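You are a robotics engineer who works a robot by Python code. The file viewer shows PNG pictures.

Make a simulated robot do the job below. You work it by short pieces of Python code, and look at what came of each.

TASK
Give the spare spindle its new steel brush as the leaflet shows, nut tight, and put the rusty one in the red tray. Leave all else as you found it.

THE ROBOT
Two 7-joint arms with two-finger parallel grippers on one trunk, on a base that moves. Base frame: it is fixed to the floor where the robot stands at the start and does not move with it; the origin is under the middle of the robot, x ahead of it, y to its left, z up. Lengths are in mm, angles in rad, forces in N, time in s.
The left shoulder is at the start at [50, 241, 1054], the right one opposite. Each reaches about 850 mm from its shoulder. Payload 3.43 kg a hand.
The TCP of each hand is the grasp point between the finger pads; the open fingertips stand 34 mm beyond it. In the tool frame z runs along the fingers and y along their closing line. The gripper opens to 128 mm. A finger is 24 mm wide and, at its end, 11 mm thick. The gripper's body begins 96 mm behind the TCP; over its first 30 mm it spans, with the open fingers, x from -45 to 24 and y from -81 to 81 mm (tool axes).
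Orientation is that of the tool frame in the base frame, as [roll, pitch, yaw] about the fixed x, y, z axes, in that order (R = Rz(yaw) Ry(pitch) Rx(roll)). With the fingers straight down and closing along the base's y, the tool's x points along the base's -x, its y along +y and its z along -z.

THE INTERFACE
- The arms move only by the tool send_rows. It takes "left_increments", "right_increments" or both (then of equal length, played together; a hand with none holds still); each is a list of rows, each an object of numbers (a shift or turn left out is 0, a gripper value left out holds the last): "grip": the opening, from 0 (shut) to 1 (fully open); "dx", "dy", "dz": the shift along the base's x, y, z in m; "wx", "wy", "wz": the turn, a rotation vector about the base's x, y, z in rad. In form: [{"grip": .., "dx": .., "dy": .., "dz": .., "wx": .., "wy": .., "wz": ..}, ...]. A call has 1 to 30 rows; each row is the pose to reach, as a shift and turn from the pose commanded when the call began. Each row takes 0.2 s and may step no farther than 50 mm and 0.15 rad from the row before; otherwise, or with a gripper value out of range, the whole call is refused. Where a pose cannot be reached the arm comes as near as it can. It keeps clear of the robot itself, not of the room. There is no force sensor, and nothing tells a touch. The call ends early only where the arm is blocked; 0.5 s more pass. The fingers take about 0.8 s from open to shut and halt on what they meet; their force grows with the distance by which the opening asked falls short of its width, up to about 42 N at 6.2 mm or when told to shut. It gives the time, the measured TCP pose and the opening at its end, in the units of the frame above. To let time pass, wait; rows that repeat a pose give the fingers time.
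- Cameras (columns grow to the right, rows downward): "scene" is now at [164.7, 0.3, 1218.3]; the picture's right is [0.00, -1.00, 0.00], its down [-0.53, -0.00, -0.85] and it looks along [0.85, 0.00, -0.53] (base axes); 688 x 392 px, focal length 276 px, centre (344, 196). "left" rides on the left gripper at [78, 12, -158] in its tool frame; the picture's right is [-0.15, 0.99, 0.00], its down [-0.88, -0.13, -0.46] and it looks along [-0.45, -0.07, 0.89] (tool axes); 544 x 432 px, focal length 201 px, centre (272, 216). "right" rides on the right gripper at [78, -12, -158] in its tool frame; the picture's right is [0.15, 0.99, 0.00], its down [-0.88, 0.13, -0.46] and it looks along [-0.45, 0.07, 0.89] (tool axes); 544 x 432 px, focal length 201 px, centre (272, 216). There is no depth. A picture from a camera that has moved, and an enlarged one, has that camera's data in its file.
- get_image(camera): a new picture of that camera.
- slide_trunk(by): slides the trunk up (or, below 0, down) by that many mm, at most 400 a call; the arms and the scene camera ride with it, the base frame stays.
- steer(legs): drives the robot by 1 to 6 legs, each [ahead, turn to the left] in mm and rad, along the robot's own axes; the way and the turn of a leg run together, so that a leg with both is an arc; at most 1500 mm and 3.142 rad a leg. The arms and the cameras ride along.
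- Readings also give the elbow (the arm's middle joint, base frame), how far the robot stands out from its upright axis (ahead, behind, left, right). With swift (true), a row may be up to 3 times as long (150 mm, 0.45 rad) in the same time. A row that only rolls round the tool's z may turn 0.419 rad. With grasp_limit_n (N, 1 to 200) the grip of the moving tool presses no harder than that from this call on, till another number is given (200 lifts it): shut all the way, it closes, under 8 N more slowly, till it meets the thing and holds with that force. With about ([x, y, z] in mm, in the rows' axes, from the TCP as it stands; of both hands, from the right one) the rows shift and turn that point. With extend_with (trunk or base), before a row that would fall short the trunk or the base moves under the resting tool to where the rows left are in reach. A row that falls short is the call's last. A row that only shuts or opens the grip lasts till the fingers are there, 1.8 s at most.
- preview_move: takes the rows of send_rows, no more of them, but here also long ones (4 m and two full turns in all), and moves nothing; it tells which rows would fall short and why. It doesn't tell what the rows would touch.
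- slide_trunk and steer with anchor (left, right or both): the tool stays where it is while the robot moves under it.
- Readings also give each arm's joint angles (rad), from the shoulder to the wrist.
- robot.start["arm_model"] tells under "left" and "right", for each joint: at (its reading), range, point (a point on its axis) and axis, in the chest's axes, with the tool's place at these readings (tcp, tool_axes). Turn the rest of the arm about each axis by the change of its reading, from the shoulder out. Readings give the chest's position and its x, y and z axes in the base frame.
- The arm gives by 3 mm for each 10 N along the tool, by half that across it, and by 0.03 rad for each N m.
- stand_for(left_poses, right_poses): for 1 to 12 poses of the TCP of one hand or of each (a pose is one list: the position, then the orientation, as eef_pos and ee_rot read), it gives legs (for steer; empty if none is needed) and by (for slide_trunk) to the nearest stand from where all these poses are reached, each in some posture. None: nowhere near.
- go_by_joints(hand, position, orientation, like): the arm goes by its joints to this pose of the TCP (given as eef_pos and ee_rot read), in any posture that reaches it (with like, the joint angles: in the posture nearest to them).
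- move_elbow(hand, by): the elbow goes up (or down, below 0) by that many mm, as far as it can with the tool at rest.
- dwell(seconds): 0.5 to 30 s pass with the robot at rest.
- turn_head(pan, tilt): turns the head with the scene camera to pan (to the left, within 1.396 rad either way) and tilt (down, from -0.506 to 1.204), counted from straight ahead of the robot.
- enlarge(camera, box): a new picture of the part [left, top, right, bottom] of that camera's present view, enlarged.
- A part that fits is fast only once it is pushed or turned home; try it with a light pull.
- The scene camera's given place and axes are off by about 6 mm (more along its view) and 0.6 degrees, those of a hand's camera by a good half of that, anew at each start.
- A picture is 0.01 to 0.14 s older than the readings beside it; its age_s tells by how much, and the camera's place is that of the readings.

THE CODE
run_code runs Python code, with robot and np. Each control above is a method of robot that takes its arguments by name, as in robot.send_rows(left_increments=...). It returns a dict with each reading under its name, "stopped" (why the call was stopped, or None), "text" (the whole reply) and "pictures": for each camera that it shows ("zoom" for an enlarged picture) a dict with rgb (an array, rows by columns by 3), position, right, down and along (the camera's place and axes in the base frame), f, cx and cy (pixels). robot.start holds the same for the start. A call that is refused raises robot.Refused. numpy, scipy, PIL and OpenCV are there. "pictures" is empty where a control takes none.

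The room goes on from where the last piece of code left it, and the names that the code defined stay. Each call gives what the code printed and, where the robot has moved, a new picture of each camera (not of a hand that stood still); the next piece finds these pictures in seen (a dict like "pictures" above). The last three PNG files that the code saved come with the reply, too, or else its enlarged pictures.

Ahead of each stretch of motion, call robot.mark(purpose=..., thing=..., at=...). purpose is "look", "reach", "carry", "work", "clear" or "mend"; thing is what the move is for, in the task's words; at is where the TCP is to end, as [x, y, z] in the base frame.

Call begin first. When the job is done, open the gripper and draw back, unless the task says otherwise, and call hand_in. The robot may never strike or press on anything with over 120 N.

Request:
begin()

```text
The code runs in /workdir/runs/start0.
time_s: 0.0
left_eef_pos: [501.9, 253.9, 1016.8]
left_ee_rot: [3.141, 0.001, -3.14]
left_opening: 128.1
left_joint angles: [1.833, 0.695, -1.325, 1.389, -1.433, 2.011, -2.389]
left_elbow: [290.9, 424.2, 1120.1]
right_eef_pos: [330.4, -172.1, 1061.7]
right_ee_rot: [3.141, 0.001, -3.141]
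right_opening: 128.1
right_joint angles: [1.99, 0.728, -1.21, 1.941, -0.997, 2.011, -1.737]
right_elbow: [271.9, -432.2, 1159.0]
trunk travel left (down, up): [-225.0, 176.0]
robot x, y, heading: [4.3, -0.4, 0.002]
stands out: [550.0, 280.0, 493.0, 500.0]
chest position: [0.8, -0.6, 1054.3]
chest axes: [[1.0, 0.0, 0.0], [0.0, 1.0, 0.0], [0.0, 0.0, 1.0]]
head pan, tilt: [0.003, 0.555]
at 0 s; pictures: scene, right, left
```

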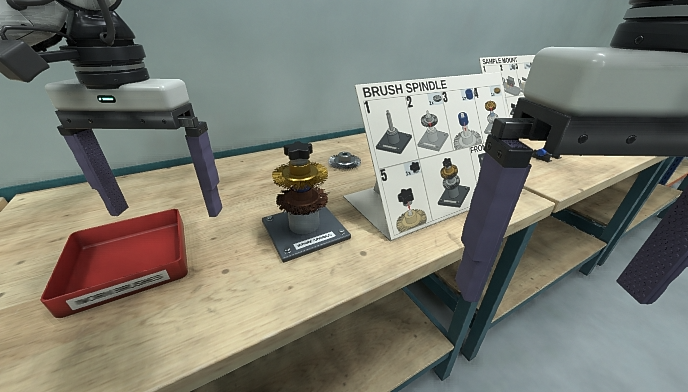

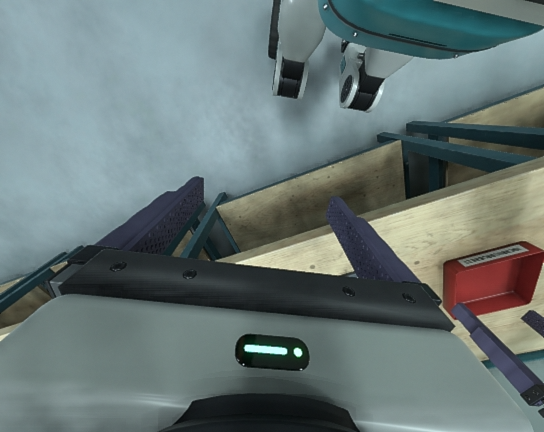

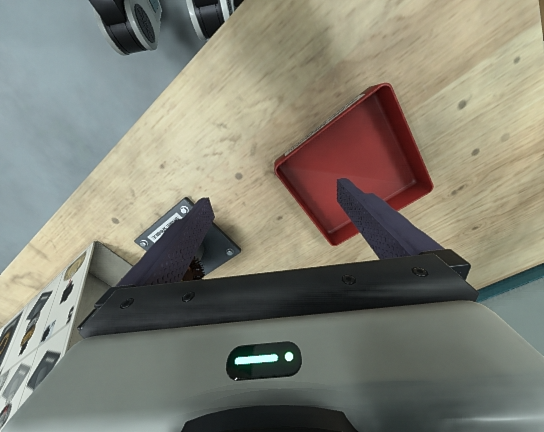

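```python
from PIL import Image
import json
print(robot.start.keys())
print({k:v for k,v in robot.start.items() if k not in('pictures','text')})
def sv(p,name,s=1):
    im=Image.fromarray(p['rgb'])
    if s!=1: im=im.resize((int(im.width*s),int(im.height*s)),Image.LANCZOS)
    im.save(name)
r=robot.enlarge(camera='scene',box=[350,65,520,245]); z=r['pictures']['zoom']; print(z['rgb'].shape); sv(z,'a.png')
r=robot.enlarge(camera='scene',box=[250,135,370,270]); z=r['pictures']['zoom']; sv(z,'b.png')
r=robot.enlarge(camera='scene',box=[30,190,200,325]); z=r['pictures']['zoom']; sv(z,'c.png')
```

```text
dict_keys(['stopped', 'text', 'time_s', 'left_eef_pos', 'left_ee_rot', 'left_opening', 'left_joint angles', 'left_elbow', 'right_eef_pos', 'right_ee_rot', 'right_opening', 'right_joint angles', 'right_elbow', 'trunk travel left (down, up)', 'robot x, y, heading', 'stands out', 'chest position', 'chest axes', 'head pan, tilt', 'pictures', 'arm_model'])
{'stopped': None, 'time_s': 0.0, 'left_eef_pos': [501.9, 253.9, 1016.8], 'left_ee_rot': [3.141, 0.001, -3.14], 'left_opening': 128.1, 'left_joint angles': [1.833, 0.695, -1.325, 1.389, -1.433, 2.011, -2.389], 'left_elbow': [290.9, 424.2, 1120.1], 'right_eef_pos': [330.4, -172.1, 1061.7], 'right_ee_rot': [3.141, 0.001, -3.141], 'right_opening': 128.1, 'right_joint angles': [1.99, 0.728, -1.21, 1.941, -0.997, 2.011, -1.737], 'right_elbow': [271.9, -432.2, 1159.0], 'trunk travel left (down, up)': [-225.0, 176.0], 'robot x, y, heading': [4.3, -0.4, 0.002], 'stands out': [550.0, 280.0, 493.0, 500.0], 'chest position': [0.8, -0.6, 1054.3], 'chest axes': [[1.0, 0.0, 0.0], [0.0, 1.0, 0.0], [0.0, 0.0, 1.0]], 'head pan, tilt': [0.003, 0.555], 'arm_model': {'left': {'at': [1.83242, 0.69482, -1.32453, 1.38928, -1.43326, 2.00992, -2.38936],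 'range': [[-1.15192, 2.96706], [-0.40143, 2.56563], [-2.56563, 2.56563], [0.03491, 2.51327], [-2.86234, 2.86234], [-2.00713, 2.00713], [-3.00197, 3.00197]], 'point': [[50.0, 176.7, 0.0], [50.0, 241.1, 0.0], [119.0, 300.7, 18.5], [290.8, 424.7, 69.5], [367.0, 380.8, 112.8], [502.0, 254.9, 199.6], [502.0, 254.9, 144.6]], 'axis': [[0.0, -1.0, 0.0], [-0.2587, 0.0, 0.966], [-0.742, -0.6403, -0.1987], [0.4017, -0.1873, -0.8964], [-0.6619, 0.6171, -0.4255], [0.682, 0.7313, -0.0002], [-0.0001, 0.0004, 1.0]], 'slides': [False, False, False, False, False, False, False], 'tcp': [502.0, 254.8, -36.4], 'tool_axes': [[-1.0, -0.0017, -0.0001], [-0.0017, 1.0, -0.0004], [0.0001, -0.0004, -1.0]]}, 'right': {'at': [1.9895, 0.72728, -1.20934, 1.9415, -0.99606, 2.00992, -1.73625], 'range': [[-1.15192, 2.96706], [-0.40143, 2.56563], [-2.56563, 2.56563], [0.03491, 2.51327], [-2.86234, 2.86234], [-2.00713, 2.00713], [-3.00197, 3.00197]], 'point': [[50.0, -176.8, 0.0], [50.0, -241.2, 0.0], [113.5, -303.0, 28.2], [270.0, -433.3, 105.7], [300.1, -355.0, 156.5], [330.4, -173.0, 243.5], [330.4, -172.9, 188.5]], 'axis': [[0.0, -1.0, 0.0], [0.4066, 0.0, -0.9136], [0.6825, -0.6648, 0.3037], [-0.5951, -0.2641, 0.759], [0.1484, 0.8921, 0.4268], [-0.9864, 0.1641, -0.0001], [0.0004, 0.0017, -1.0]], 'slides': [False, False, False, False, False, False, False], 'tcp': [330.4, -172.6, 7.5], 'tool_axes': [[-1.0, -0.0005, -0.0004], [-0.0005, 1.0, 0.0017], [0.0004, 0.0017, -1.0]]}}}
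(392, 688, 3)
at 0 s; pictures: a.png, b.png, c.png
```

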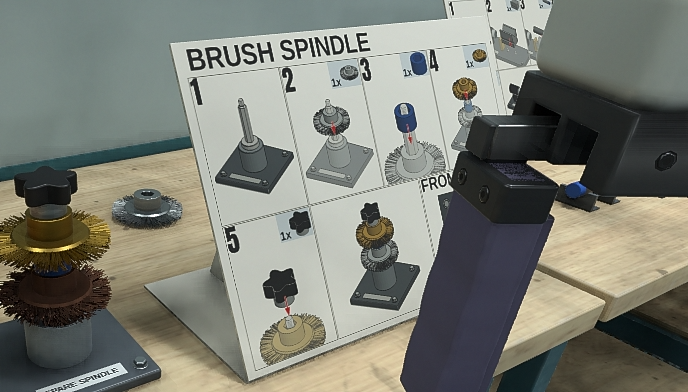

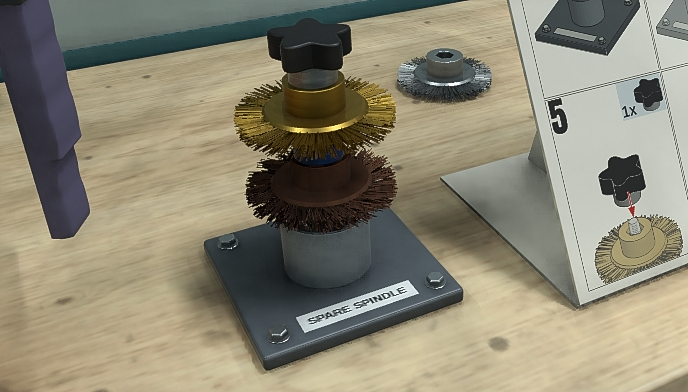

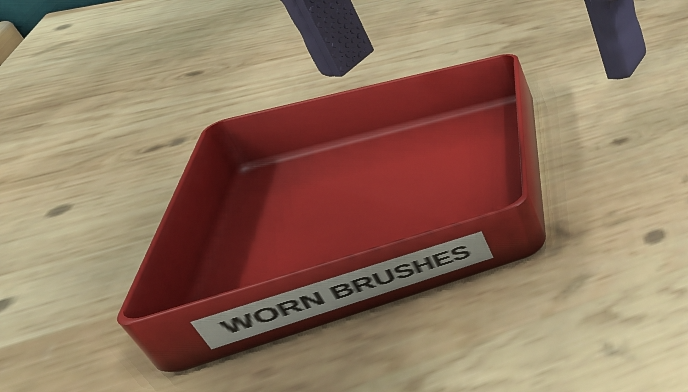

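```python
def zoom(cam,box,name=None):
    r=robot.enlarge(camera=cam,box=[int(b) for b in box]); z=r['pictures']['zoom']
    if name: sv(z,name)
    return z
Z={}
Z['l1']=zoom('scene',[375,88,470,158],'a.png')
Z['l2']=zoom('scene',[435,80,520,158],'b.png')
Z['l3']=zoom('scene',[385,150,500,235],'c.png')
print({k:v for k,v in Z['l1'].items() if k!='rgb'})
```

```text
{'position': array([1.6470e+02, 3.0000e-01, 1.2183e+03]), 'right': array([ 0.0027, -1.    ,  0.    ]), 'down': array([-0.5264, -0.0014, -0.8502]), 'along': array([ 0.8502,  0.0023, -0.5264]), 'f': 1543.1, 'cx': -95.6, 'cy': 604.8, 'age_s': 0.033}
at 0 s; pictures: a.png, b.png, c.png
```

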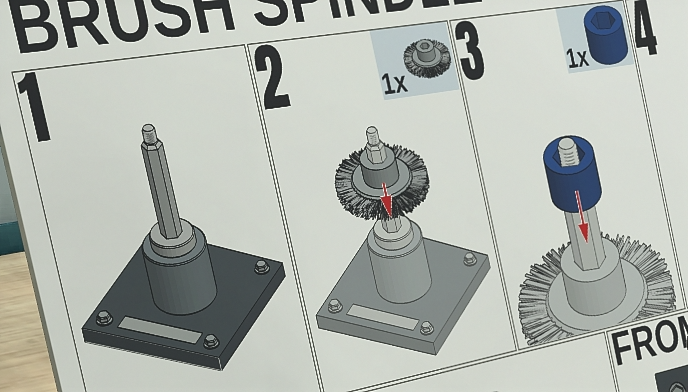

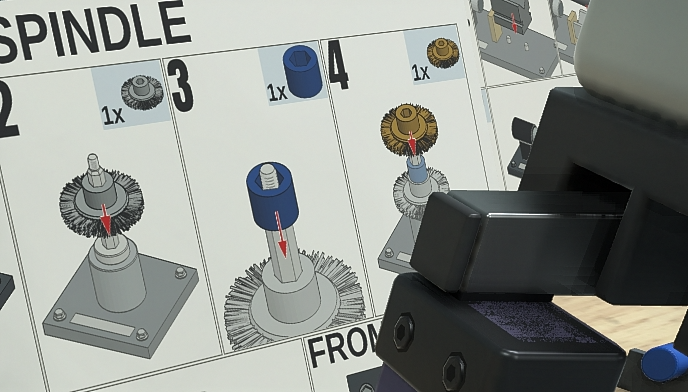

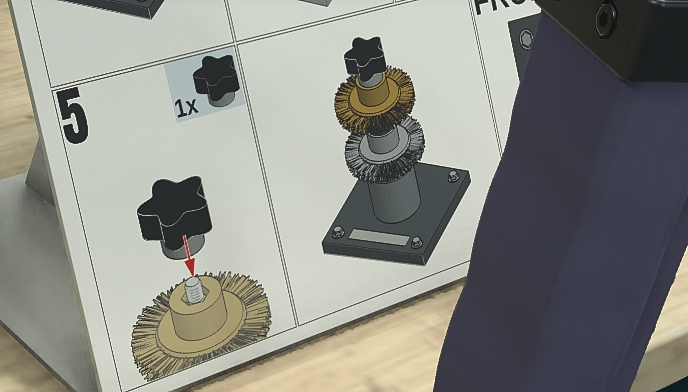

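```python
Z['sp']=zoom('scene',[262,138,342,218],'a.png')
Z['nb']=zoom('scene',[320,145,370,175],'b.png')
Z['ls']=zoom('left',[120,180,260,300],'c.png')
for k in ['sp','nb','ls']: print({a:v for a,v in Z[k].items() if a!='rgb'},Z[k]['rgb'].shape)
for k in ['scene','left','right']: print(k,{a:v for a,v in robot.start['pictures'][k].items() if a!='rgb'})
```

```text
{'position': array([1.6470e+02, 3.0000e-01, 1.2183e+03]), 'right': array([ 0.0027, -1.    ,  0.    ]), 'down': array([-0.5264, -0.0014, -0.8502]), 'along': array([ 0.8502,  0.0023, -0.5264]), 'f': 1350.2, 'cx': 549.8, 'cy': 284.2, 'age_s': 0.033} (392, 688, 3)
{'position': array([1.6470e+02, 3.0000e-01, 1.2183e+03]), 'right': array([ 0.0027, -1.    ,  0.    ]), 'down': array([-0.5264, -0.0014, -0.8502]), 'along': array([ 0.8502,  0.0023, -0.5264]), 'f': 3600.5, 'cx': 330.9, 'cy': 666.4, 'age_s': 0.033} (392, 688, 3)
{'position': array([ 424.3,  266.7, 1175.7]), 'right': array([ 1.445e-01,  9.895e-01, -2.000e-04]), 'down': array([ 0.8806, -0.1285,  0.4562]), 'along': array([ 0.4513, -0.066 , -0.8899]), 'f': 723.1, 'cx': 567.2, 'cy': 129.6, 'age_s': 0.013} (432, 544, 3)
scene {'position': array([1.6470e+02, 3.0000e-01, 1.2183e+03]), 'right': array([ 0.0027, -1.    ,  0.    ]), 'down': array([-0.5264, -0.0014, -0.8502]), 'along': array([ 0.8502,  0.0023, -0.5264]), 'f': 275.5, 'cx': 344.0, 'cy': 196.0, 'age_s': 0.033}
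left {'position': array([ 424.3,  266.7, 1175.7]), 'right': array([ 1.445e-01,  9.895e-01, -2.000e-04]), 'down': array([ 0.8806, -0.1285,  0.4562]), 'along': array([ 0.4513, -0.066 , -0.8899]), 'f': 200.9, 'cx': 272.0, 'cy': 216.0, 'age_s': 0.013}
right {'position': array([ 252.4, -183.5, 1218. ]), 'right': array([-0.1458,  0.9893,  0.0013]), 'down': array([0.8806, 0.1292, 0.456 ]), 'along': array([ 0.4509,  0.0677, -0.89  ]), 'f': 200.9, 'cx': 272.0, 'cy': 216.0, 'age_s': 0.048}
at 0 s; pictures: a.png, b.png, c.png
```

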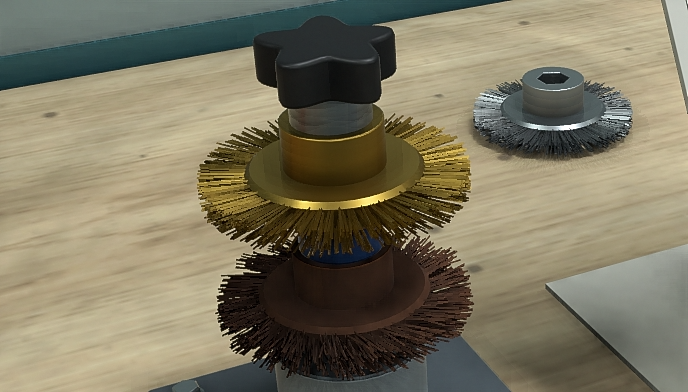

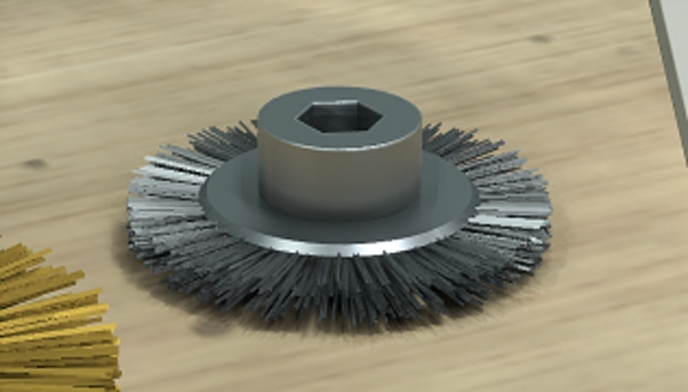

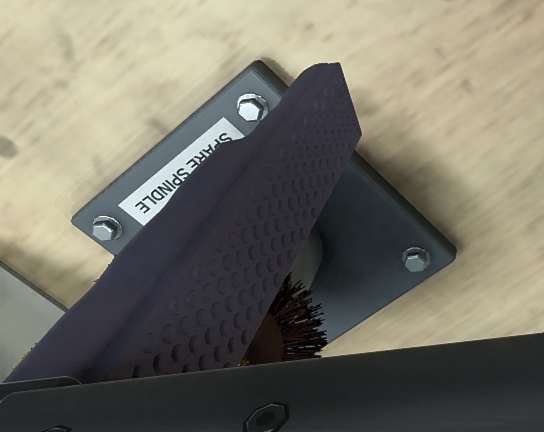

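```python
def ray(p,u,v):
    d=np.array(p['along'])+np.array(p['right'])*(u-p['cx'])/p['f']+np.array(p['down'])*(v-p['cy'])/p['f']
    return np.array(p['position'],float),d/np.linalg.norm(d)
def tri(*obs):
    A=np.zeros((3,3));b=np.zeros(3);rs=[]
    for p,u,v in obs:
        o,d=ray(p,u,v);M=np.eye(3)-np.outer(d,d);A+=M;b+=M@o;rs.append((o,M))
    x=np.linalg.solve(A,b)
    return x.round(1),[round(float(np.linalg.norm(M@(x-o))),1) for o,M in rs]
def onz(p,u,v,z):
    o,d=ray(p,u,v);return (o+d*(z-o[2])/d[2])
def proj(p,X):
    d=np.array(X,float)-p['position'];w=d@p['along']
    return np.array([p['cx']+p['f']*(d@p['right'])/w,p['cy']+p['f']*(d@p['down'])/w])
Z['b']=zoom('scene',[250,135,370,270]);Z['t']=zoom('scene',[30,190,200,325])
for a,b in [((227,240),(416,260)),((279,334),(252,106)),((435,279),(105,228))]:
    print(tri((Z['b'],*a),(Z['ls'],*b)))
print('plate corners')
for a,b in [((205,241),(457,252)),((266,360),(258,62)),((463,290),(73,220))]:
    print(tri((Z['b'],*a),(Z['ls'],*b)))
Z['lt']=zoom('left',[260,70,450,260],'a.png')
S0=robot.start['pictures']
sv(S0['scene'],'b.png',2); sv(S0['left'],'c.png',2)
```

```text
(array([638.5, 157.8, 873.4]), [2.7, 2.7])
(array([542.9, 102.9, 870.6]), [3.0, 3.0])
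(array([598.1,   5.6, 870.4]), [2.9, 2.9])
plate corners
(array([642.8, 176.8, 867.4]), [0.9, 0.9])
(array([525.2, 109. , 864.3]), [2.0, 2.0])
(array([594.5, -13.8, 864. ]), [3.1, 3.1])
at 0 s; pictures: a.png, b.png, c.png
```

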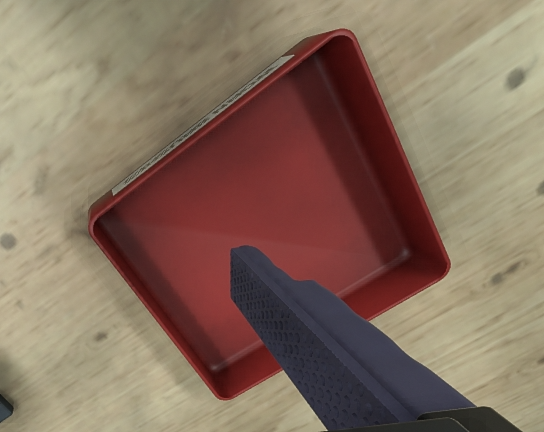

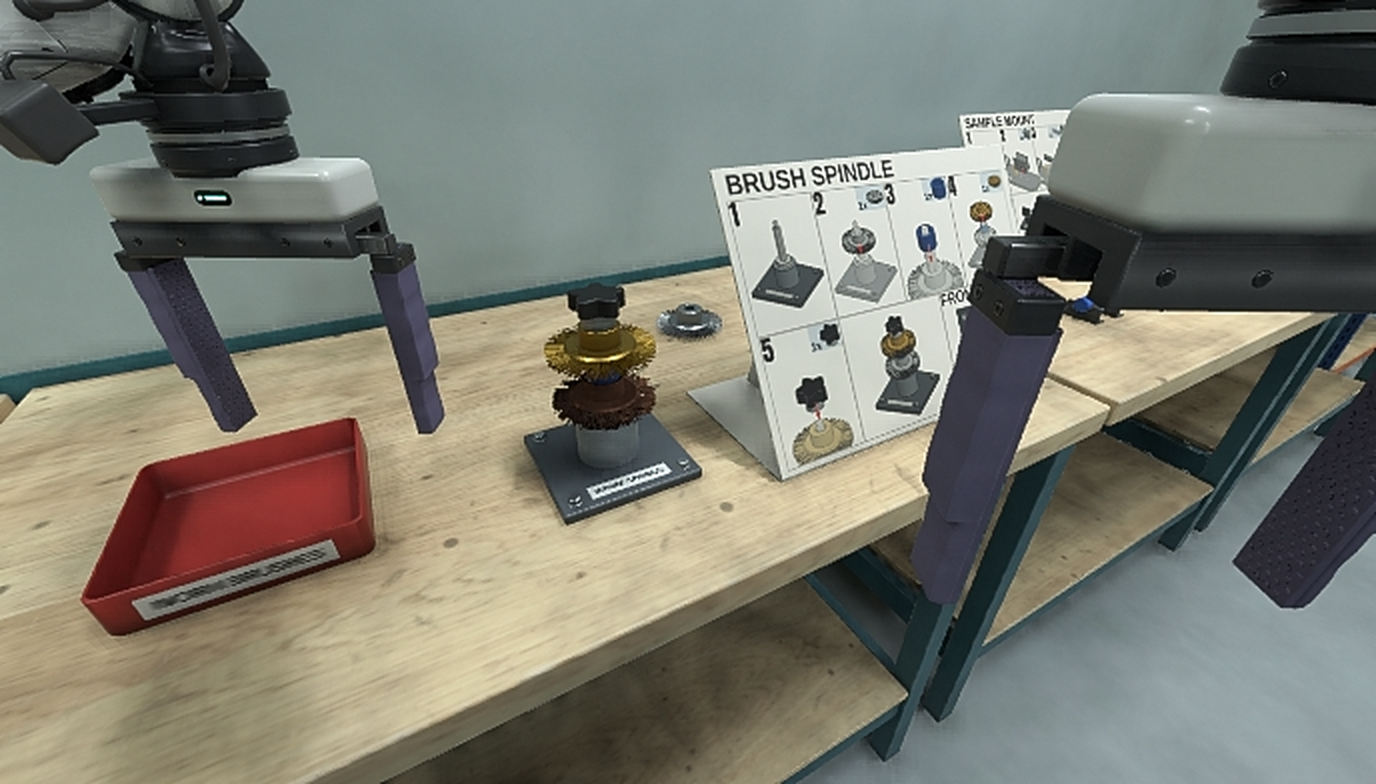

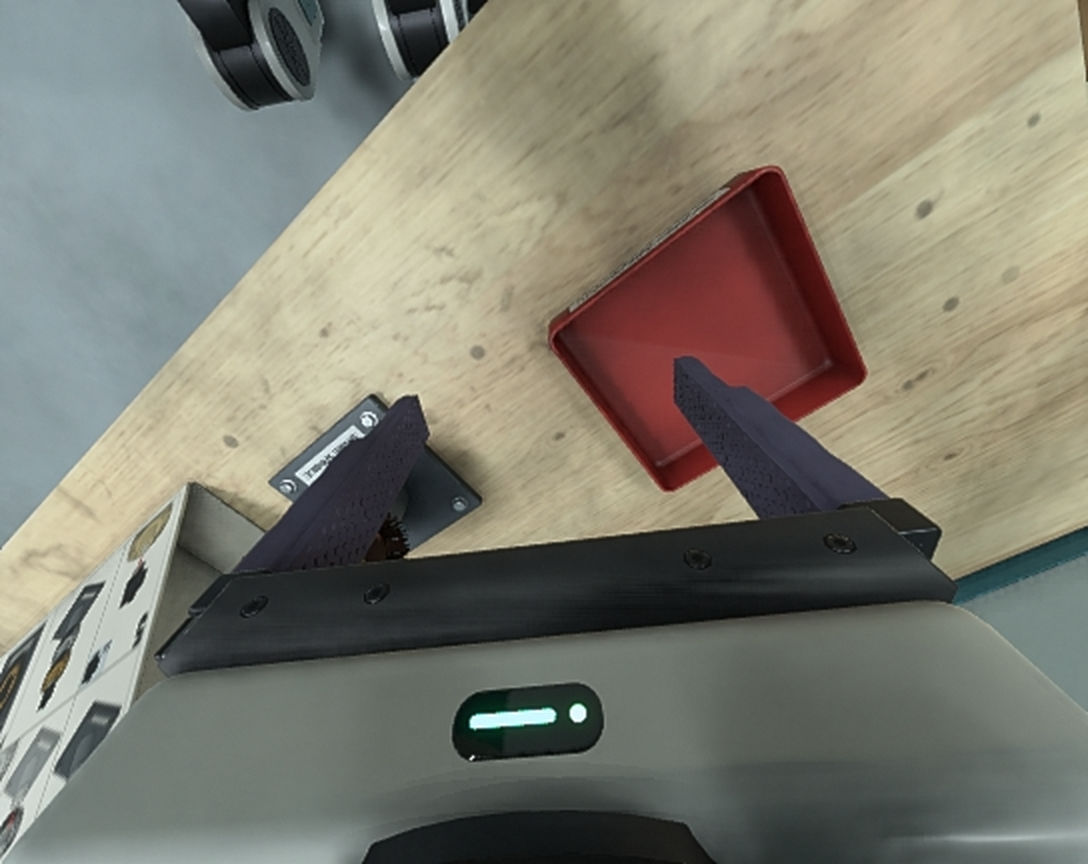

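```python
print('tray rim corners')
for a,b in [((119,319),(352,32)),((526,199),(90,228)),((516,56),(222,398)),((203,130),(449,270))]:
    print(tri((Z['t'],*a),(Z['lt'],*b)))
def onaxis(p,u,v,xy):
    o,d=ray(p,u,v); t=((np.array(xy)-o[:2])@d[:2])/(d[:2]@d[:2]); return (o+t*d).round(1), t
c=(onz(Z['b'],227,243,868)+onz(Z['b'],435,281,868))/2; print('axis by bolts',c)
ax=c[:2]
for n,uv in [('nut top',(325,42)),('brass hub top',(332,120)),('brass flange top',(335,168)),('rusty hub top',(343,248)),('rusty flange top',(345,290))]:
    X,t=onaxis(Z['sp'],*uv,ax); w=(X-Z['sp']['position'])@Z['sp']['along']; print(n,X,w, 'mm/px',w/Z['sp']['f'])
for zt in (850,855):
    print(zt,'new brush',onz(Z['nb'],340,117,zt+30),onz(Z['nb'],340,225,zt+6))
    X=onz(Z['nb'],340,117,zt+30);w=(X-Z['nb']['position'])@Z['nb']['along'];print(w/3600.5*164,w/3600.5*425,w/3600.5*86)
    for n,uv in [('leaf bl',(391,239)),('leaf foot',(343,197)),('edge1',(210,384)),('edge2',(553,203)),('back',(100,181)),('back2',(360,133))]:
        print(n,onz(S0['scene'],*uv,zt).round())
print('leaflet bl',tri((S0['scene'],391,239),(S0['left'],95,241)))
```

```text
tray rim corners
(array([411.3, 410.5, 898.8]), [4.8, 4.8])
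(array([492.4, 262.7, 898.1]), [3.3, 3.3])
(array([630.7, 340.4, 899.2]), [2.5, 2.5])
(array([551.1, 488.8, 897.9]), [6.0, 6.0])
axis by bolts [616.4627547  83.3408594 868.       ]
nut top [ 616.8   81.3 1039.3] 478.78731999999997 mm/px 0.3546047400385128
brass hub top [ 616.8   81.3 1009. ] 494.73723999999993 mm/px 0.36641774551918227
brass flange top [616.7  81.9 989.4] 504.97104 mm/px 0.3739972152273737
rusty hub top [616.8  81.7 954.8] 523.26904 mm/px 0.3875492815879129
rusty flange top [616.6  82.4 935.7] 533.1548499999999 mm/px 0.39487101910828015
850 new brush [9.58306520e+02 2.88229878e-01 8.80000000e+02] [9.49715583e+02 2.52117596e-01 8.56000000e+02]
38.844626698286234 100.66442894372956 20.36974326861351
leaf bl [594. -94. 850.]
leaf foot [755.   4. 850.]
edge1 [328. 163. 850.]
edge2 [ 728. -508.  850.]
back [837. 682. 850.]
back2 [1242.  -61.  850.]
855 new brush [9.46577189e+02 2.88403838e-01 8.85000000e+02] [9.38881805e+02 2.52778408e-01 8.61000000e+02]
38.270511612588834 99.17663070335522 20.068682918796583
leaf bl [588. -93. 855.]
leaf foot [747.   4. 855.]
edge1 [325. 160. 855.]
edge2 [ 721. -501.  855.]
back [828. 672. 855.]
back2 [1227.  -60.  855.]
leaflet bl (array([586.9, -92.9, 859. ]), [2.4, 2.4])
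at 0 s; pictures: none, as the robot has not moved
```

```python
sv(S0['right'],'a.png',2)
Z['rb']=zoom('right',[250,0,544,233],'b.png')
Z['lb']=zoom('left',[70,0,270,120],'c.png')
print('wheel',tri((S0['right'],362,110),(S0['left'],215,38)), tri((S0['right'],290,97),(S0['left'],135,55)))
for uv in [(290,97),(362,110)]: print(onz(S0['right'],*uv,60).round())
for uv in [(135,55),(210,38)]: print(onz(S0['left'],*uv,60).round())
```

```text
wheel (array([200.7, 130.6, 410.7]), [5.1, 5.1]) (array([ 198.6, -128.9,  393.6]), [6.1, 6.1])
[ 169. -104.   60.]
[171. 270.  60.]
[ 111. -300.   60.]
[102.  45.  60.]
at 0 s; pictures: a.png, b.png, c.png
```

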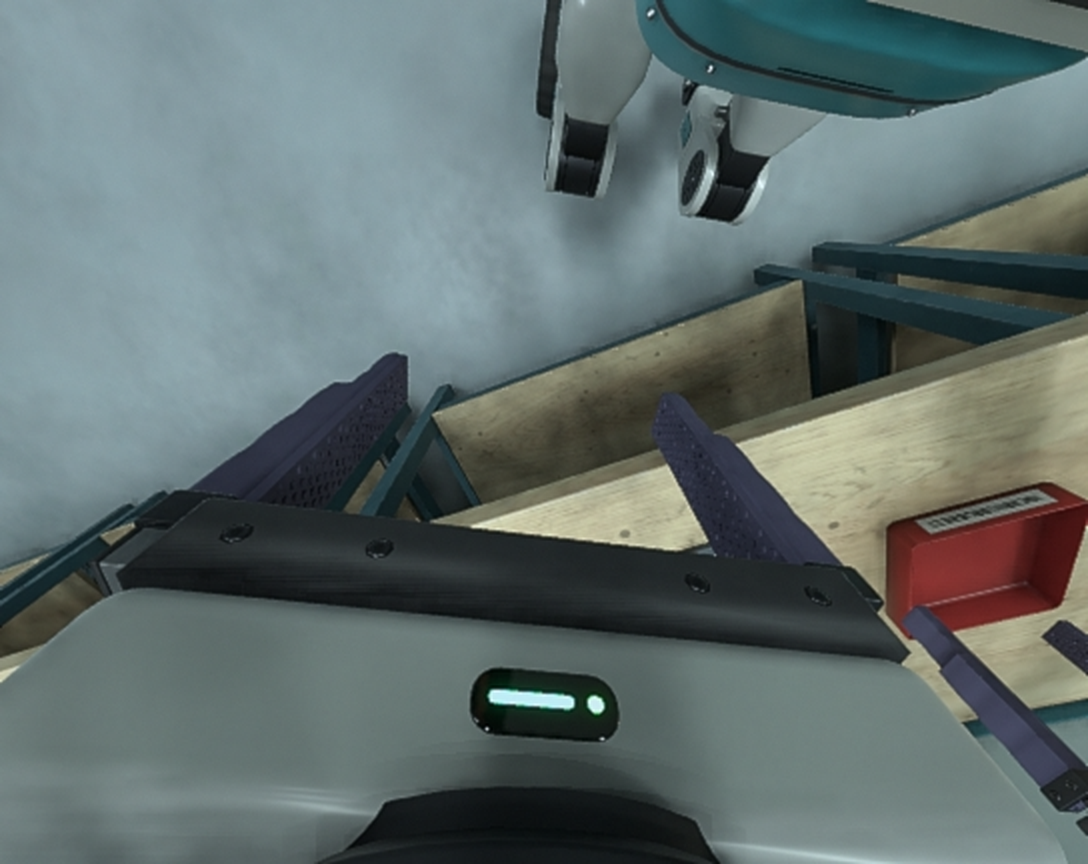

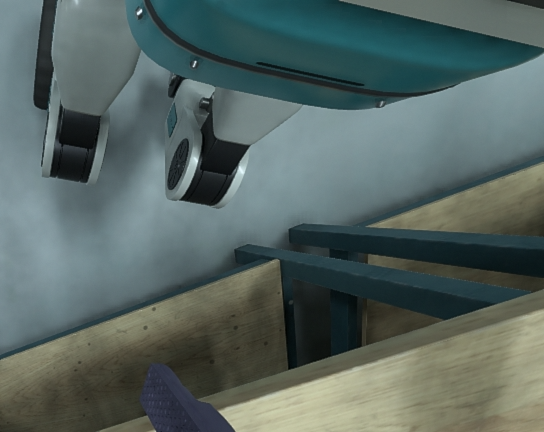

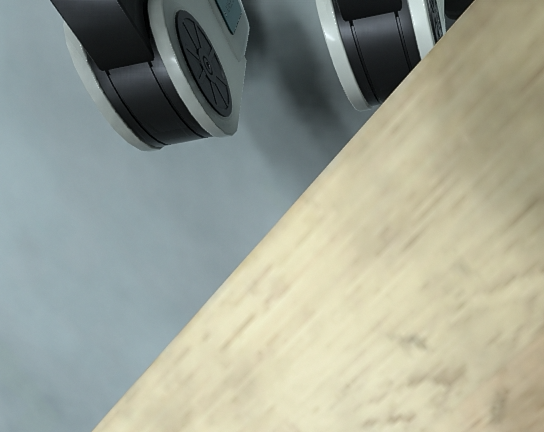

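```python
from scipy.spatial.transform import Rotation as Rot
from scipy.optimize import least_squares
e1=onz(S0['scene'],210,384,855);e2=onz(S0['scene'],553,203,855)
tt=(e2-e1);tt/=np.linalg.norm(tt);nn=np.array([-tt[1],tt[0],0]);print(nn,tt,np.arctan2(nn[1],nn[0]),'edge n',e1@nn)
def nt(X): return np.array([X[0]*nn[0]+X[1]*nn[1],X[0]*tt[0]+X[1]*tt[1]]).round()
def onplane(p,u,v,N,c):
    o,d=ray(p,u,v);return o+d*(c-o@N)/(d@N)
bl=onz(S0['scene'],391,239,855); ft=onz(S0['scene'],343,197,855)
print('bl',bl,nt(bl),'foot',ft,nt(ft))
br=onz(S0['scene'],468,210,855);print('bottom edge',br,nt(br))
ld=(ft-bl)/np.linalg.norm(ft-bl);lt=np.array([ld[1],-ld[0],0])
tl=onplane(S0['scene'],355.5,84,lt,bl@lt);print('tl',tl,nt(tl))
tr=onz(S0['scene'],501,72.5,tl[2]);print('tr',tr,nt(tr))
for n,X in [('sp',[617,82]),('nb',[945,0]),('tray',[521,376])]: print(n,nt(X))
print('shelf',tri((S0['scene'],452,347),(S0['right'],217,207)))
def Rdown(yaw): return Rot.from_euler('xyz',[np.pi,0,np.pi+yaw]).as_matrix()
def pose(X,yaw): return [float(a) for a in X]+[float(np.pi),0.,float((np.pi+yaw+np.pi)%(2*np.pi)-np.pi)]
for h in ['left_poses','right_poses']:
    r=robot.stand_for(**{h:[pose([617,82,1090],0),pose([617,82,970],0),pose([945,0,900],0),pose([945,0,1100],0),pose([521,376,920],0)]})
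    print(r['text'] if r else r)
```

```text
[0.85838778 0.51300138 0.        ] [ 0.51300138 -0.85838778  0.        ] 0.5386776878889585 edge n 361.6752373023922
bl [588.30264046 -92.58797454 855.        ] [457. 381.] foot [746.73602096   4.36514433 855.        ] [643. 379.]
bottom edge [ 690.68073289 -285.35129829  855.        ] [446. 599.]
tl [ 707.68498571  -19.53209027 1126.07820159] [597. 380.]
tr [ 855.18408782 -359.59958048 1126.07820159] [550. 747.]
sp [572. 246.]
nb [811. 485.]
tray [640. -55.]
shelf (array([ 809.1, -443.7,   87.9]), [3.2, 3.2])
legs: [[0.0, -0.644], [375.0, 0.0], [0.0, 0.12]]
by: 0.0
legs: [[0.0, -0.588], [270.4, 0.0], [0.0, 2.159]]
by: 100.0
at 0 s; pictures: scene
```

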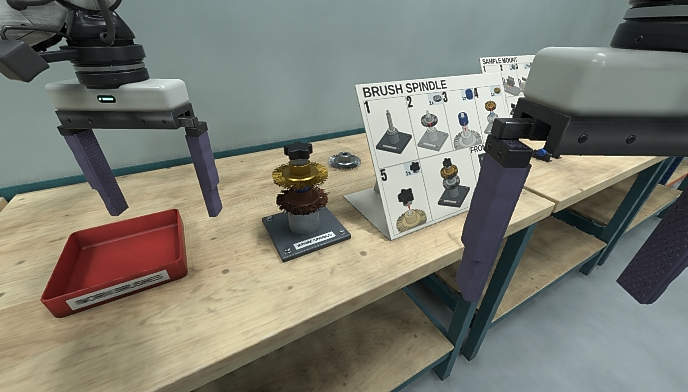

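```python
AM=robot.start['arm_model']
def fk(hand,q,full=False):
    m=AM[hand];R=np.eye(3);p=np.zeros(3);pts=[]
    for i in range(7):
        a=np.array(m['axis'][i]);a/=np.linalg.norm(a);c=np.array(m['point'][i])
        pts.append(R@c+p)
        Ri=Rot.from_rotvec(a*(q[i]-m['at'][i])).as_matrix()
        p=p+R@(c-Ri@c);R=R@Ri
    T=np.array(m['tool_axes']).T
    out=(R@np.array(m['tcp'])+p,R@T)
    return out+(pts,) if full else out
def Rz(a): return Rot.from_rotvec([0,0,a]).as_matrix()
def ik(hand,X,R,stand,q0=None):
    x,y,h,zc=stand
    Xc=Rz(-h)@(np.array(X,float)-[x,y,zc]);Rc=Rz(-h)@R
    rg=np.array(AM[hand]['range']);q0=np.array(AM[hand]['at']) if q0 is None else np.array(q0)
    q0=np.clip(q0,rg[:,0]+1e-3,rg[:,1]-1e-3);mid=rg.mean(1);hw=(rg[:,1]-rg[:,0])/2
    def f(q):
        p,r=fk(hand,q);return np.r_[p-Xc,200*Rot.from_matrix(r@Rc.T).as_rotvec(),(1.5*((q-mid)/hw)**5)[:6],0.1*(q-q0)]
    s=least_squares(f,q0,bounds=(rg[:,0],rg[:,1]));p,r,pts=fk(hand,s.x,True)
    return s.x,np.linalg.norm(f(s.x)[:6]),Rz(h)@pts[3]+[x,y,zc]
def W(n,t,z=0): return nn*n+tt*t+np.array([0,0,z])
for n0,t0,h,zc in [(110,450,0,1190),(100,430,-0.26,1190),(100,380,-0.4,1190),(120,420,-0.1,1190)]:
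    P=W(n0,t0);st=(P[0],P[1],h,zc);print('stand',n0,t0,np.round(st,2))
    for n,X in [('spH',[617,82,1110]),('spL',[617,82,970]),('nb',[945,0,900]),('nbH',[945,0,1000]),('tray',[521,376,920]),('P1',W(450,90,900)),('P3',W(720,120,900)),('P4',W(750,260,900))]:
        q,e,el=ik('left',X,Rdown(1.0),st,[1.5,0.9,-1.3,1.5,-1.3,1.8,0]);print('  ',n,q.round(2),round(e,1),'elbow',nt(el),el[2].round())
```

```text
stand 110 450 [ 325.27 -329.84    0.   1190.  ]
   spH [ 0.39  2.14 -0.17  2.12 -0.98  1.52 -1.78] 0.0 elbow [373.  21.] 1350.0
   spL [ 0.35  1.94 -0.49  2.26 -1.37  1.26 -1.64] 0.0 elbow [410.   8.] 1294.0
   nb [ 1.52  0.54 -1.69  0.78 -1.5   1.44 -1.9 ] 0.0 elbow [586. 289.] 1174.0
   nbH [ 1.74  0.53 -1.82  0.79 -1.35  1.57 -1.9 ] 0.0 elbow [584. 288.] 1233.0
   tray [ 0.82  1.98 -1.33  1.42 -1.2   1.17 -2.74] 0.0 elbow [363. -20.] 1266.0
   P1 [ 0.8   2.43 -1.57  2.41 -1.55  0.81 -2.16] 0.0 elbow [252.  -0.] 1344.0
   P3 [ 0.86  1.6  -1.05  1.51 -1.54  1.38 -2.23] 0.0 elbow [447.   9.] 1192.0
   P4 [ 1.46  1.28 -1.6   1.48 -1.59  1.43 -1.94] 0.0 elbow [518.  73.] 1178.0
stand 100 430 [ 3.0643e+02 -3.1781e+02 -2.6000e-01  1.1900e+03]
   spH [ 0.98  2.28 -0.69  2.21 -1.03  1.66 -1.76] 0.0 elbow [377.  20.] 1310.0
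   spL [ 1.13  2.18 -1.25  2.36 -1.43  1.36 -1.68] 0.0 elbow [396.  10.] 1265.0
   nb [ 1.51  0.98 -1.67  1.11 -1.53  1.43 -1.76] 0.0 elbow [616. 260.] 1177.0
   nbH [ 1.81  0.98 -1.83  1.11 -1.42  1.58 -1.76] 0.0 elbow [613. 259.] 1230.0
   tray [ 0.7   2.24 -1.69  1.43 -0.79  0.93 -3.  ] 0.0 elbow [409.  37.] 1325.0
   P1 [ 0.24  2.56 -1.83  2.4  -0.67  0.15 -3.  ] 0.0 elbow [396. 121.] 1430.0
   P3 [ 0.86  1.99 -1.37  1.61 -1.29  1.11 -2.3 ] 0.0 elbow [461.  38.] 1264.0
   P4 [ 0.37  1.74 -0.71  1.63 -1.42  1.23 -1.94] 0.0 elbow [528.  83.] 1233.0
stand 100 380 [ 2.8078e+02 -2.7489e+02 -4.0000e-01  1.1900e+03]
   spH [ 1.11  2.33 -0.74  2.27 -1.02  1.71 -1.63] 0.0 elbow [410.  -2.] 1294.0
   spL [ 1.26  2.27 -1.34  2.43 -1.45  1.41 -1.57] 0.0 elbow [422. -10.] 1252.0
   nb [ 1.5   1.1  -1.65  1.16 -1.54  1.43 -1.68] 0.0 elbow [633. 246.] 1177.0
   nbH [ 1.83  1.1  -1.83  1.17 -1.45  1.6  -1.69] 0.0 elbow [631. 244.] 1226.0
   tray [ 0.7   2.38 -1.84  1.57 -0.71  0.83 -3.  ] 0.0 elbow [425.  30.] 1348.0
   P1 [-0.58  2.38 -1.73  2.49 -1.54 -0.69 -1.93] 0.0 elbow [575. 234.] 1368.0
   P3 [ 0.94  2.13 -1.51  1.71 -1.28  1.06 -2.22] 0.0 elbow [475.  21.] 1279.0
   P4 [ 0.68  1.85 -1.08  1.71 -1.39  1.17 -1.86] 0.0 elbow [547.  70.] 1250.0
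stand 120 420 [ 3.1847e+02 -2.9896e+02 -1.0000e-01  1.1900e+03]
   spH [ 0.58  2.17 -0.3   2.21 -0.97  1.55 -1.67] 0.0 elbow [397.   2.] 1342.0
   spL [ 0.62  1.98 -0.75  2.36 -1.39  1.28 -1.54] 0.0 elbow [434.  -8.] 1289.0
   nb [ 1.53  0.69 -1.69  0.96 -1.51  1.43 -1.76] 0.0 elbow [614. 261.] 1177.0
   nbH [ 1.77  0.68 -1.83  0.97 -1.37  1.56 -1.77] 0.0 elbow [611. 260.] 1236.0
   tray [ 0.96  2.15 -1.51  1.57 -1.22  1.13 -2.69] 0.0 elbow [366. -35.] 1278.0
   P1 [ 0.33  2.53 -1.57  2.51 -1.51  0.33 -2.11] 0.1 elbow [356.  53.] 1419.0
   P3 [ 0.6   1.81 -0.98  1.66 -1.4   1.19 -2.16] 0.0 elbow [467.  -3.] 1243.0
   P4 [ 1.37  1.42 -1.52  1.62 -1.61  1.43 -1.84] 0.0 elbow [537.  52.] 1178.0
at 0 s; pictures: none, as the robot has not moved
```

```python
robot.mark(purpose='reach',thing='nut',at=[617,82,1130])
r=robot.slide_trunk(by=160);print(r['text'])
ST=r
```

```text
time_s: 2.6
left_eef_pos: [500.6, 254.0, 1177.4]
left_ee_rot: [3.141, 0.001, -3.14]
left_opening: 128.1
left_joint angles: [1.831, 0.693, -1.319, 1.388, -1.435, 2.014, -2.388]
left_elbow: [290.2, 425.7, 1280.4]
right_eef_pos: [330.1, -172.7, 1220.7]
right_ee_rot: [3.141, 0.001, -3.141]
right_opening: 128.1
right_joint angles: [1.99, 0.726, -1.208, 1.939, -0.995, 2.012, -1.737]
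right_elbow: [268.0, -432.9, 1316.2]
trunk travel left (down, up): [-385.0, 16.0]
robot x, y, heading: [4.3, -0.4, 0.002]
stands out: [550.0, 280.0, 493.0, 500.0]
chest position: [-0.0, 0.5, 1212.4]
chest axes: [[1.0, 0.0, -0.0002], [0.0, 1.0, 0.0], [0.0002, 0.0, 1.0]]
head pan, tilt: [0.003, 0.555]
at 3 s; pictures: scene, right, left
```

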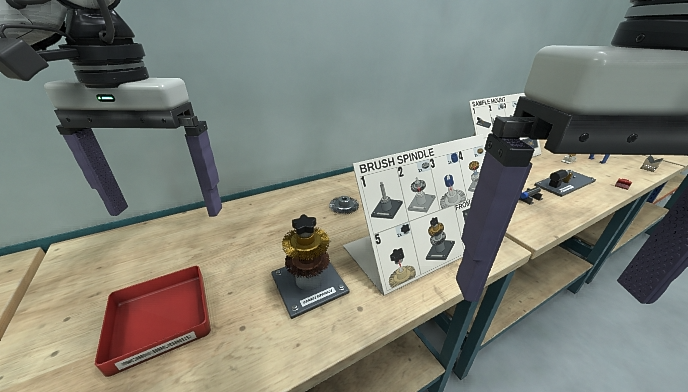

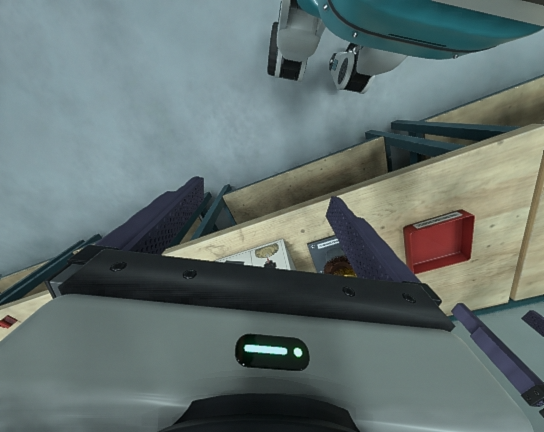

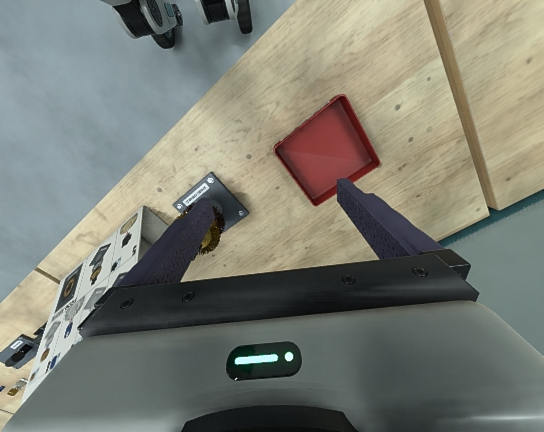

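```python
S1=seen
Z['nb1']=zoom('scene',[319,190,369,220],'a.png')
Z['sp1']=zoom('scene',[262,205,352,295],'b.png')
Z['lf1']=zoom('scene',[340,130,500,300],'c.png')
print('leaf tl',tri((S0['scene'],355.5,84),(S1['scene'],352.5,162)))
```

```text
leaf tl (array([ 710.2,  -18.1, 1125.7]), [1.5, 1.5])
at 3 s; pictures: a.png, b.png, c.png
```

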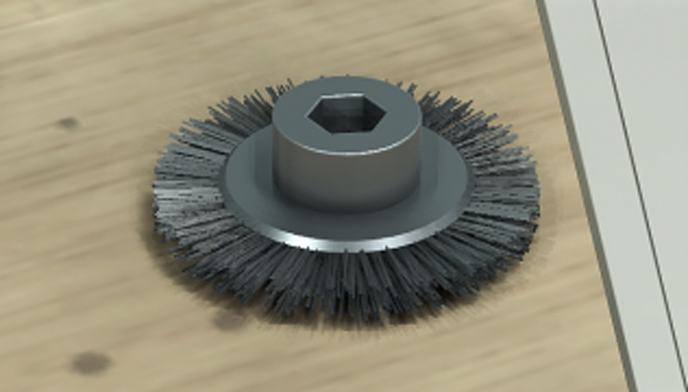

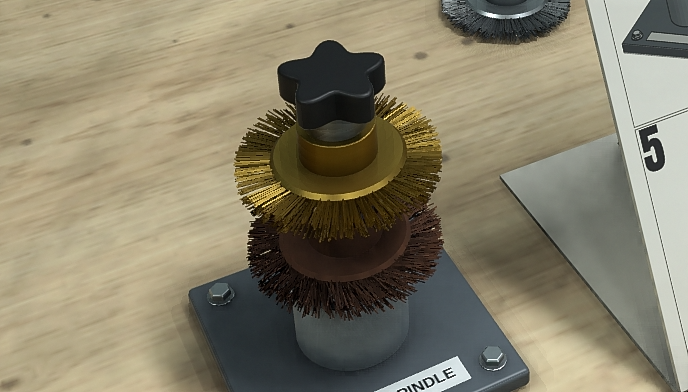

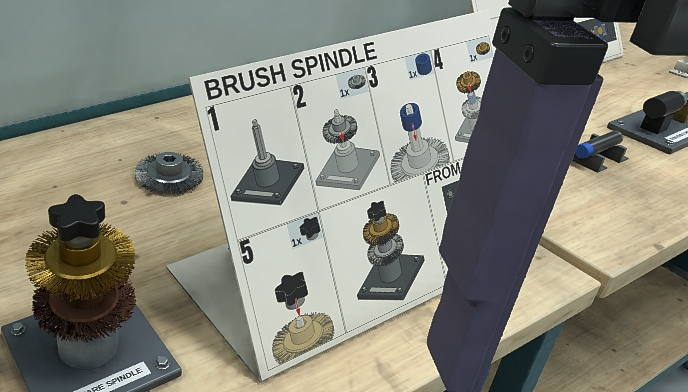

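```python
X,e=tri((Z['nb'],340.5,117),(Z['nb1'],346,115));print('nb hub top',X,e)
hx=[(306,116),(322,96),(363,94),(385,113),(370,133),(327,135)]
P=np.array([onz(Z['nb1'],u,v,X[2]) for u,v in hx]);c=P.mean(0);print(c,np.linalg.norm(P-c,axis=1).round(1),(np.degrees(np.arctan2(*(P-c)[:,1::-1].T))%60).round(1))
Xn,e=tri((Z['sp'],325,42),(Z['sp1'],332,70));print('nut top',Xn,e)
print('bolts',tri((Z['b'],227,239),(Z['sp1'],219,290)),tri((Z['b'],435,278),(Z['sp1'],492,354)))
def drive(legs,p=(4.3,-0.4,0.002),N=10):
    x,y,h=p;out=[]
    for a,t in legs:
        for i in range(N):
            x+=a/N*np.cos(h+t/N/2);y+=a/N*np.sin(h+t/N/2);h+=t/N;out.append((x,y,h))
    return out
goal=W(112,420);print(goal)
def f(v):
    o=drive([[70,v[0]],[v[1],0],[70,v[2]]])[-1];return [o[0]-goal[0],o[1]-goal[1],100*(o[2]+0.08)]
v=least_squares(f,[-0.8,300,0.7]).x;legs=[[70,round(v[0],3)],[round(v[1]),0],[70,round(v[2],3)]];print(legs)
rel=Rz(0.08)@(np.array([617,82,0])-goal);print(rel)
for x,y,h in drive(legs,N=3):
    f_=lambda r: nt(np.array([x,y,0])+Rz(h)@np.array([r[0],r[1],0]))
    print(round(h,2),nt([x,y]),'L',f_(rel),'R',f_([330,-172]),'hipL',f_([100,200]),'kneeL',f_([170,170]))
```

```text
nb hub top [930.7   1.  891.8] [0.8, 0.8]
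[930.95800207   1.99566375 891.8       ] [10.  10.6 10.7 10.  10.6 10.7] [34.5 34.5 35.5 33.9 35.3 34.5]
nut top [ 609.7   80.8 1042. ] [0.8, 0.8]
bolts (array([626.3, 156.5, 880.1]), [1.0, 1.0]) (array([583.1,   7.4, 880.1]), [0.8, 0.8])
[ 311.60001256 -303.06671242    0.        ]
[[70, np.float64(-0.913)], [305, 0], [70, np.float64(0.831)]]
[273.65074011 408.24110251   0.        ]
-0.3 [21. 17.] L [508. -51.] R [113. 378.] hipL [237. -41.] kneeL [262.  31.]
-0.61 [34. 37.] L [519. 118.] R [ 14. 409.] hipL [258.  45.] kneeL [259. 122.]
-0.91 [41. 59.] L [479. 282.] R [-90. 408.] hipL [251. 134.] kneeL [230. 208.]
-0.91 [ 53. 160.] L [491. 383.] R [-78. 509.] hipL [263. 235.] kneeL [242. 309.]
-0.91 [ 65. 261.] L [503. 484.] R [-66. 610.] hipL [276. 336.] kneeL [254. 409.]
-0.91 [ 77. 362.] L [516. 584.] R [-53. 711.] hipL [288. 437.] kneeL [267. 510.]
-0.63 [ 83. 385.] L [566. 479.] R [ 53. 756.] hipL [307. 399.] kneeL [306. 476.]
-0.36 [ 95. 405.] L [585. 363.] R [167. 770.] hipL [314. 358.] kneeL [334. 431.]
-0.08 [112. 421.] L [572. 247.] R [281. 752.] hipL [310. 316.] kneeL [349. 381.]
at 3 s; pictures: none, as the robot has not moved
```

```python
def meas(hand='left'):
    return np.array(ST[hand+'_eef_pos'],float),Rot.from_euler('xyz',ST[hand+'_ee_rot']).as_matrix()
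def yawof(R): return np.arctan2(-R[1,0],-R[0,0])
def tiltof(R): return Rot.from_matrix(R@Rdown(yawof(R)).T).as_rotvec().round(4)
CMD={}
def sync(hand='left'):
    p,R=meas(hand);CMD[hand]=[p,R]
def show(hand='left'):
    p,R=meas(hand);s=f"t={ST['time_s']} p={p} yaw={yawof(R):.3f} tilt={tiltof(R)[:2]} open={ST[hand+'_opening']} q={ST[hand+'_joint angles']}"
    if hand in CMD: s+=f" | meas-cmd={(p-CMD[hand][0]).round(1)} rot={Rot.from_matrix(R@CMD[hand][1].T).as_rotvec().round(3)}"
    if ST.get('stopped'): s+=' STOPPED '+str(ST['stopped'])
    print(s)
def mkrows(poses,hand='left'):
    p0,R0=CMD[hand];rows=[]
    for p,R,g in poses:
        d=(np.array(p)-p0)/1000;w=Rot.from_matrix(R@R0.T).as_rotvec()
        row=dict(dx=float(d[0]),dy=float(d[1]),dz=float(d[2]),wx=float(w[0]),wy=float(w[1]),wz=float(w[2]))
        if g is not None: row['grip']=float(np.clip(g/128,0,1))
        rows.append(row)
    return rows
def play(poses,hand='left',preview=False,quiet=False,**kw):
    global ST
    if preview:
        r=robot.preview_move(**{hand+'_increments':mkrows(poses[:30],hand)});print(r['text']);return
    for i in range(0,len(poses),30):
        ch=poses[i:i+30]
        ST=robot.send_rows(**{hand+'_increments':mkrows(ch,hand)},**kw)
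        CMD[hand]=[np.array(ch[-1][0],float),ch[-1][1]]
        if ST.get('stopped') or 'short' in ST['text']: print(ST['text']);break
    if not quiet: show(hand)
    return ST
def ease(s): return 0.35*s+0.65*(s*s*(3-2*s))
def line(p1,R1,g=None,n=None,hand='left',start=None,v=42,w=0.13):
    p0,R0=CMD[hand] if start is None else start
    p1=np.array(p1,float);rv=Rot.from_matrix(R1@R0.T).as_rotvec()
    if n is None: n=max(2,int(np.ceil(1.33*max(np.linalg.norm(p1-p0)/v,np.linalg.norm(rv)/w))))
    return [(p0+(p1-p0)*ease((i+1)/n),Rot.from_rotvec(rv*ease((i+1)/n)).as_matrix()@R0,g) for i in range(n)]
sync()
ps=line([278,406,1216],Rdown(0.08),g=80)
play(ps,preview=True)
```

```text
left hand would fall short: row 8, 9 (row 8: joint 1, 6 at its end (1 is at the shoulder); short by 16.0 mm and 0.0 rad; another posture of the arm reaches the last pose; with extend_with the robot looks for a place from which the rows are in reach)
at 3 s; pictures: scene
```

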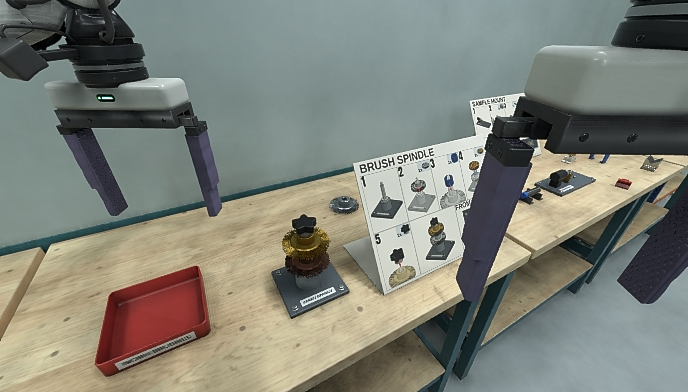

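```python
def prev_stand(n0,t0,h,seq,dz=0):
    P=W(n0,t0);out=[]
    for X,yaw in seq:
        rel=Rz(-h)@(np.array(X,float)-P)+[4.3,-0.4,-dz]
        out.append((rel,Rdown(yaw-h),None))
    r=robot.preview_move(left_increments=mkrows(out));return r['text']
SP=np.array([615,82,0.]);NB=np.array([938,1,0.]);TR=np.array([530,370,0.])
up=lambda X,z:np.array([X[0],X[1],z],float)
P1=W(720,120)
seq=[(up(SP,1130),0),(up(SP,1055),0),(up(SP,1055),2),(up(SP,1095),1.0),(up(P1,1050),1.0),(up(P1,900),1.0),(up(SP,1095),1.0),(up(SP,970),1.0),(up(SP,1095),1),(up(TR,1000),1.3),(up(TR,915),1.3),(up(W(760,200),1000),1.0),(up(NB,980),0.6),(up(NB,905),.6),(up(W(760,250),1090),1),(up(SP,1095),1),(up(SP,970),1)]
for n0,t0,h in [(112,420,-0.08),(120,380,-0.08),(125,440,0.1),(125,400,0.0),(115,340,-0.25)]:
    print(n0,t0,h,prev_stand(n0,t0,h,seq))
for p in [(330,330,1216),(300,330,1216),(330,370,1216),(400,300,1216)]:
    print(p,robot.preview_move(left_increments=mkrows(line(p,Rdown(0.08))))['text'])
```

```text
112 420 -0.08 left hand would fall short: row 1, 2 (row 1: joint 6 at its end (1 is at the shoulder); short by 20.0 mm and 0.0 rad; another posture of the arm reaches the last pose; with extend_with the robot looks for a place from which the rows are in reach)
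120 380 -0.08 every row is in reach
125 440 0.1 every row is in reach
125 400 0.0 every row is in reach
115 340 -0.25 left hand would fall short: row 1, 2 (row 1: joint 6 at its end (1 is at the shoulder); short by 22.0 mm and 0.017 rad; another posture of the arm reaches the last pose; with extend_with the robot looks for a place from which the rows are in reach)
(330, 330, 1216) every row is in reach
(300, 330, 1216) every row is in reach
(330, 370, 1216) every row is in reach
(400, 300, 1216) every row is in reach
at 3 s; pictures: scene
```

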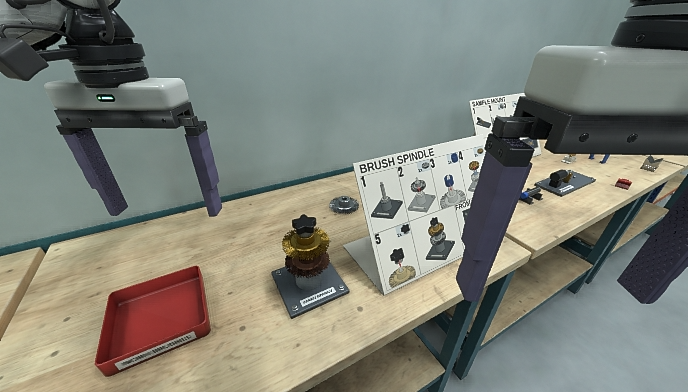

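```python
goal=W(118,382);H=-0.06
def f(v):
    o=drive([[70,v[0]],[v[1],0],[70,v[2]]])[-1];return [o[0]-goal[0],o[1]-goal[1],100*(o[2]-H)]
v=least_squares(f,[-0.8,300,0.7]).x;legs=[[70,round(float(v[0]),3)],[round(float(v[1])),0],[70,round(float(v[2]),3)]];print(goal,legs)
ps=line([315,362,1208],Rdown(0.06),g=80)
play(ps,preview=True)
robot.mark(purpose='reach',thing='nut',at=[630,75,1208])
play(ps)
if not ST['stopped'] and ST['left_eef_pos'][2]>1195:
    ST=robot.steer(legs=legs);print(ST['text'])
    ST=robot.turn_head(pan=0.85,tilt=0.85)
    sync();show()
```

```text
[ 297.25628665 -267.36996849    0.        ] [[70, -0.883], [269, 0], [70, 0.821]]
every row is in reach
t=4.5 p=[ 316.8  363.5 1208.6] yaw=0.054 tilt=[-0.0045 -0.0022] open=80.0 q=[2.637, 1.276, -1.984, 1.962, -1.04, 2.012, -2.34] | meas-cmd=[1.8 1.5 0.6] rot=[-0.004 -0.002 -0.006]
time_s: 11.0
left_eef_pos: [630.5, 76.8, 1207.8]
left_ee_rot: [-3.138, 0.0, -3.136]
left_opening: 80.0
left_joint angles: [2.681, 1.269, -2.033, 1.96, -1.033, 2.005, -2.34]
left_elbow: [434.1, 259.4, 1307.9]
right_eef_pos: [613.5, -459.5, 1220.5]
right_ee_rot: [3.14, 0.0, 3.081]
right_opening: 128.1
right_joint angles: [1.986, 0.728, -1.206, 1.944, -0.997, 2.011, -1.735]
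right_elbow: [536.6, -716.9, 1319.9]
trunk travel left (down, up): [-386.0, 15.0]
robot x, y, heading: [295.7, -270.4, -0.057]
stands out: [375.0, 280.0, 599.0, 500.0]
chest position: [294.7, -266.9, 1213.6]
chest axes: [[0.9982, -0.0592, -0.0001], [0.0592, 0.9982, 0.0], [0.0001, 0.0, 1.0]]
head pan, tilt: [0.003, 0.555]
t=12.5 p=[ 630.3   76.9 1207.9] yaw=0.006 tilt=[-0.0036 -0.    ] open=80.0 q=[2.681, 1.269, -2.033, 1.962, -1.033, 2.005, -2.34] | meas-cmd=[0. 0. 0.] rot=[0. 0. 0.]
at 13 s; pictures: scene, right, left
```

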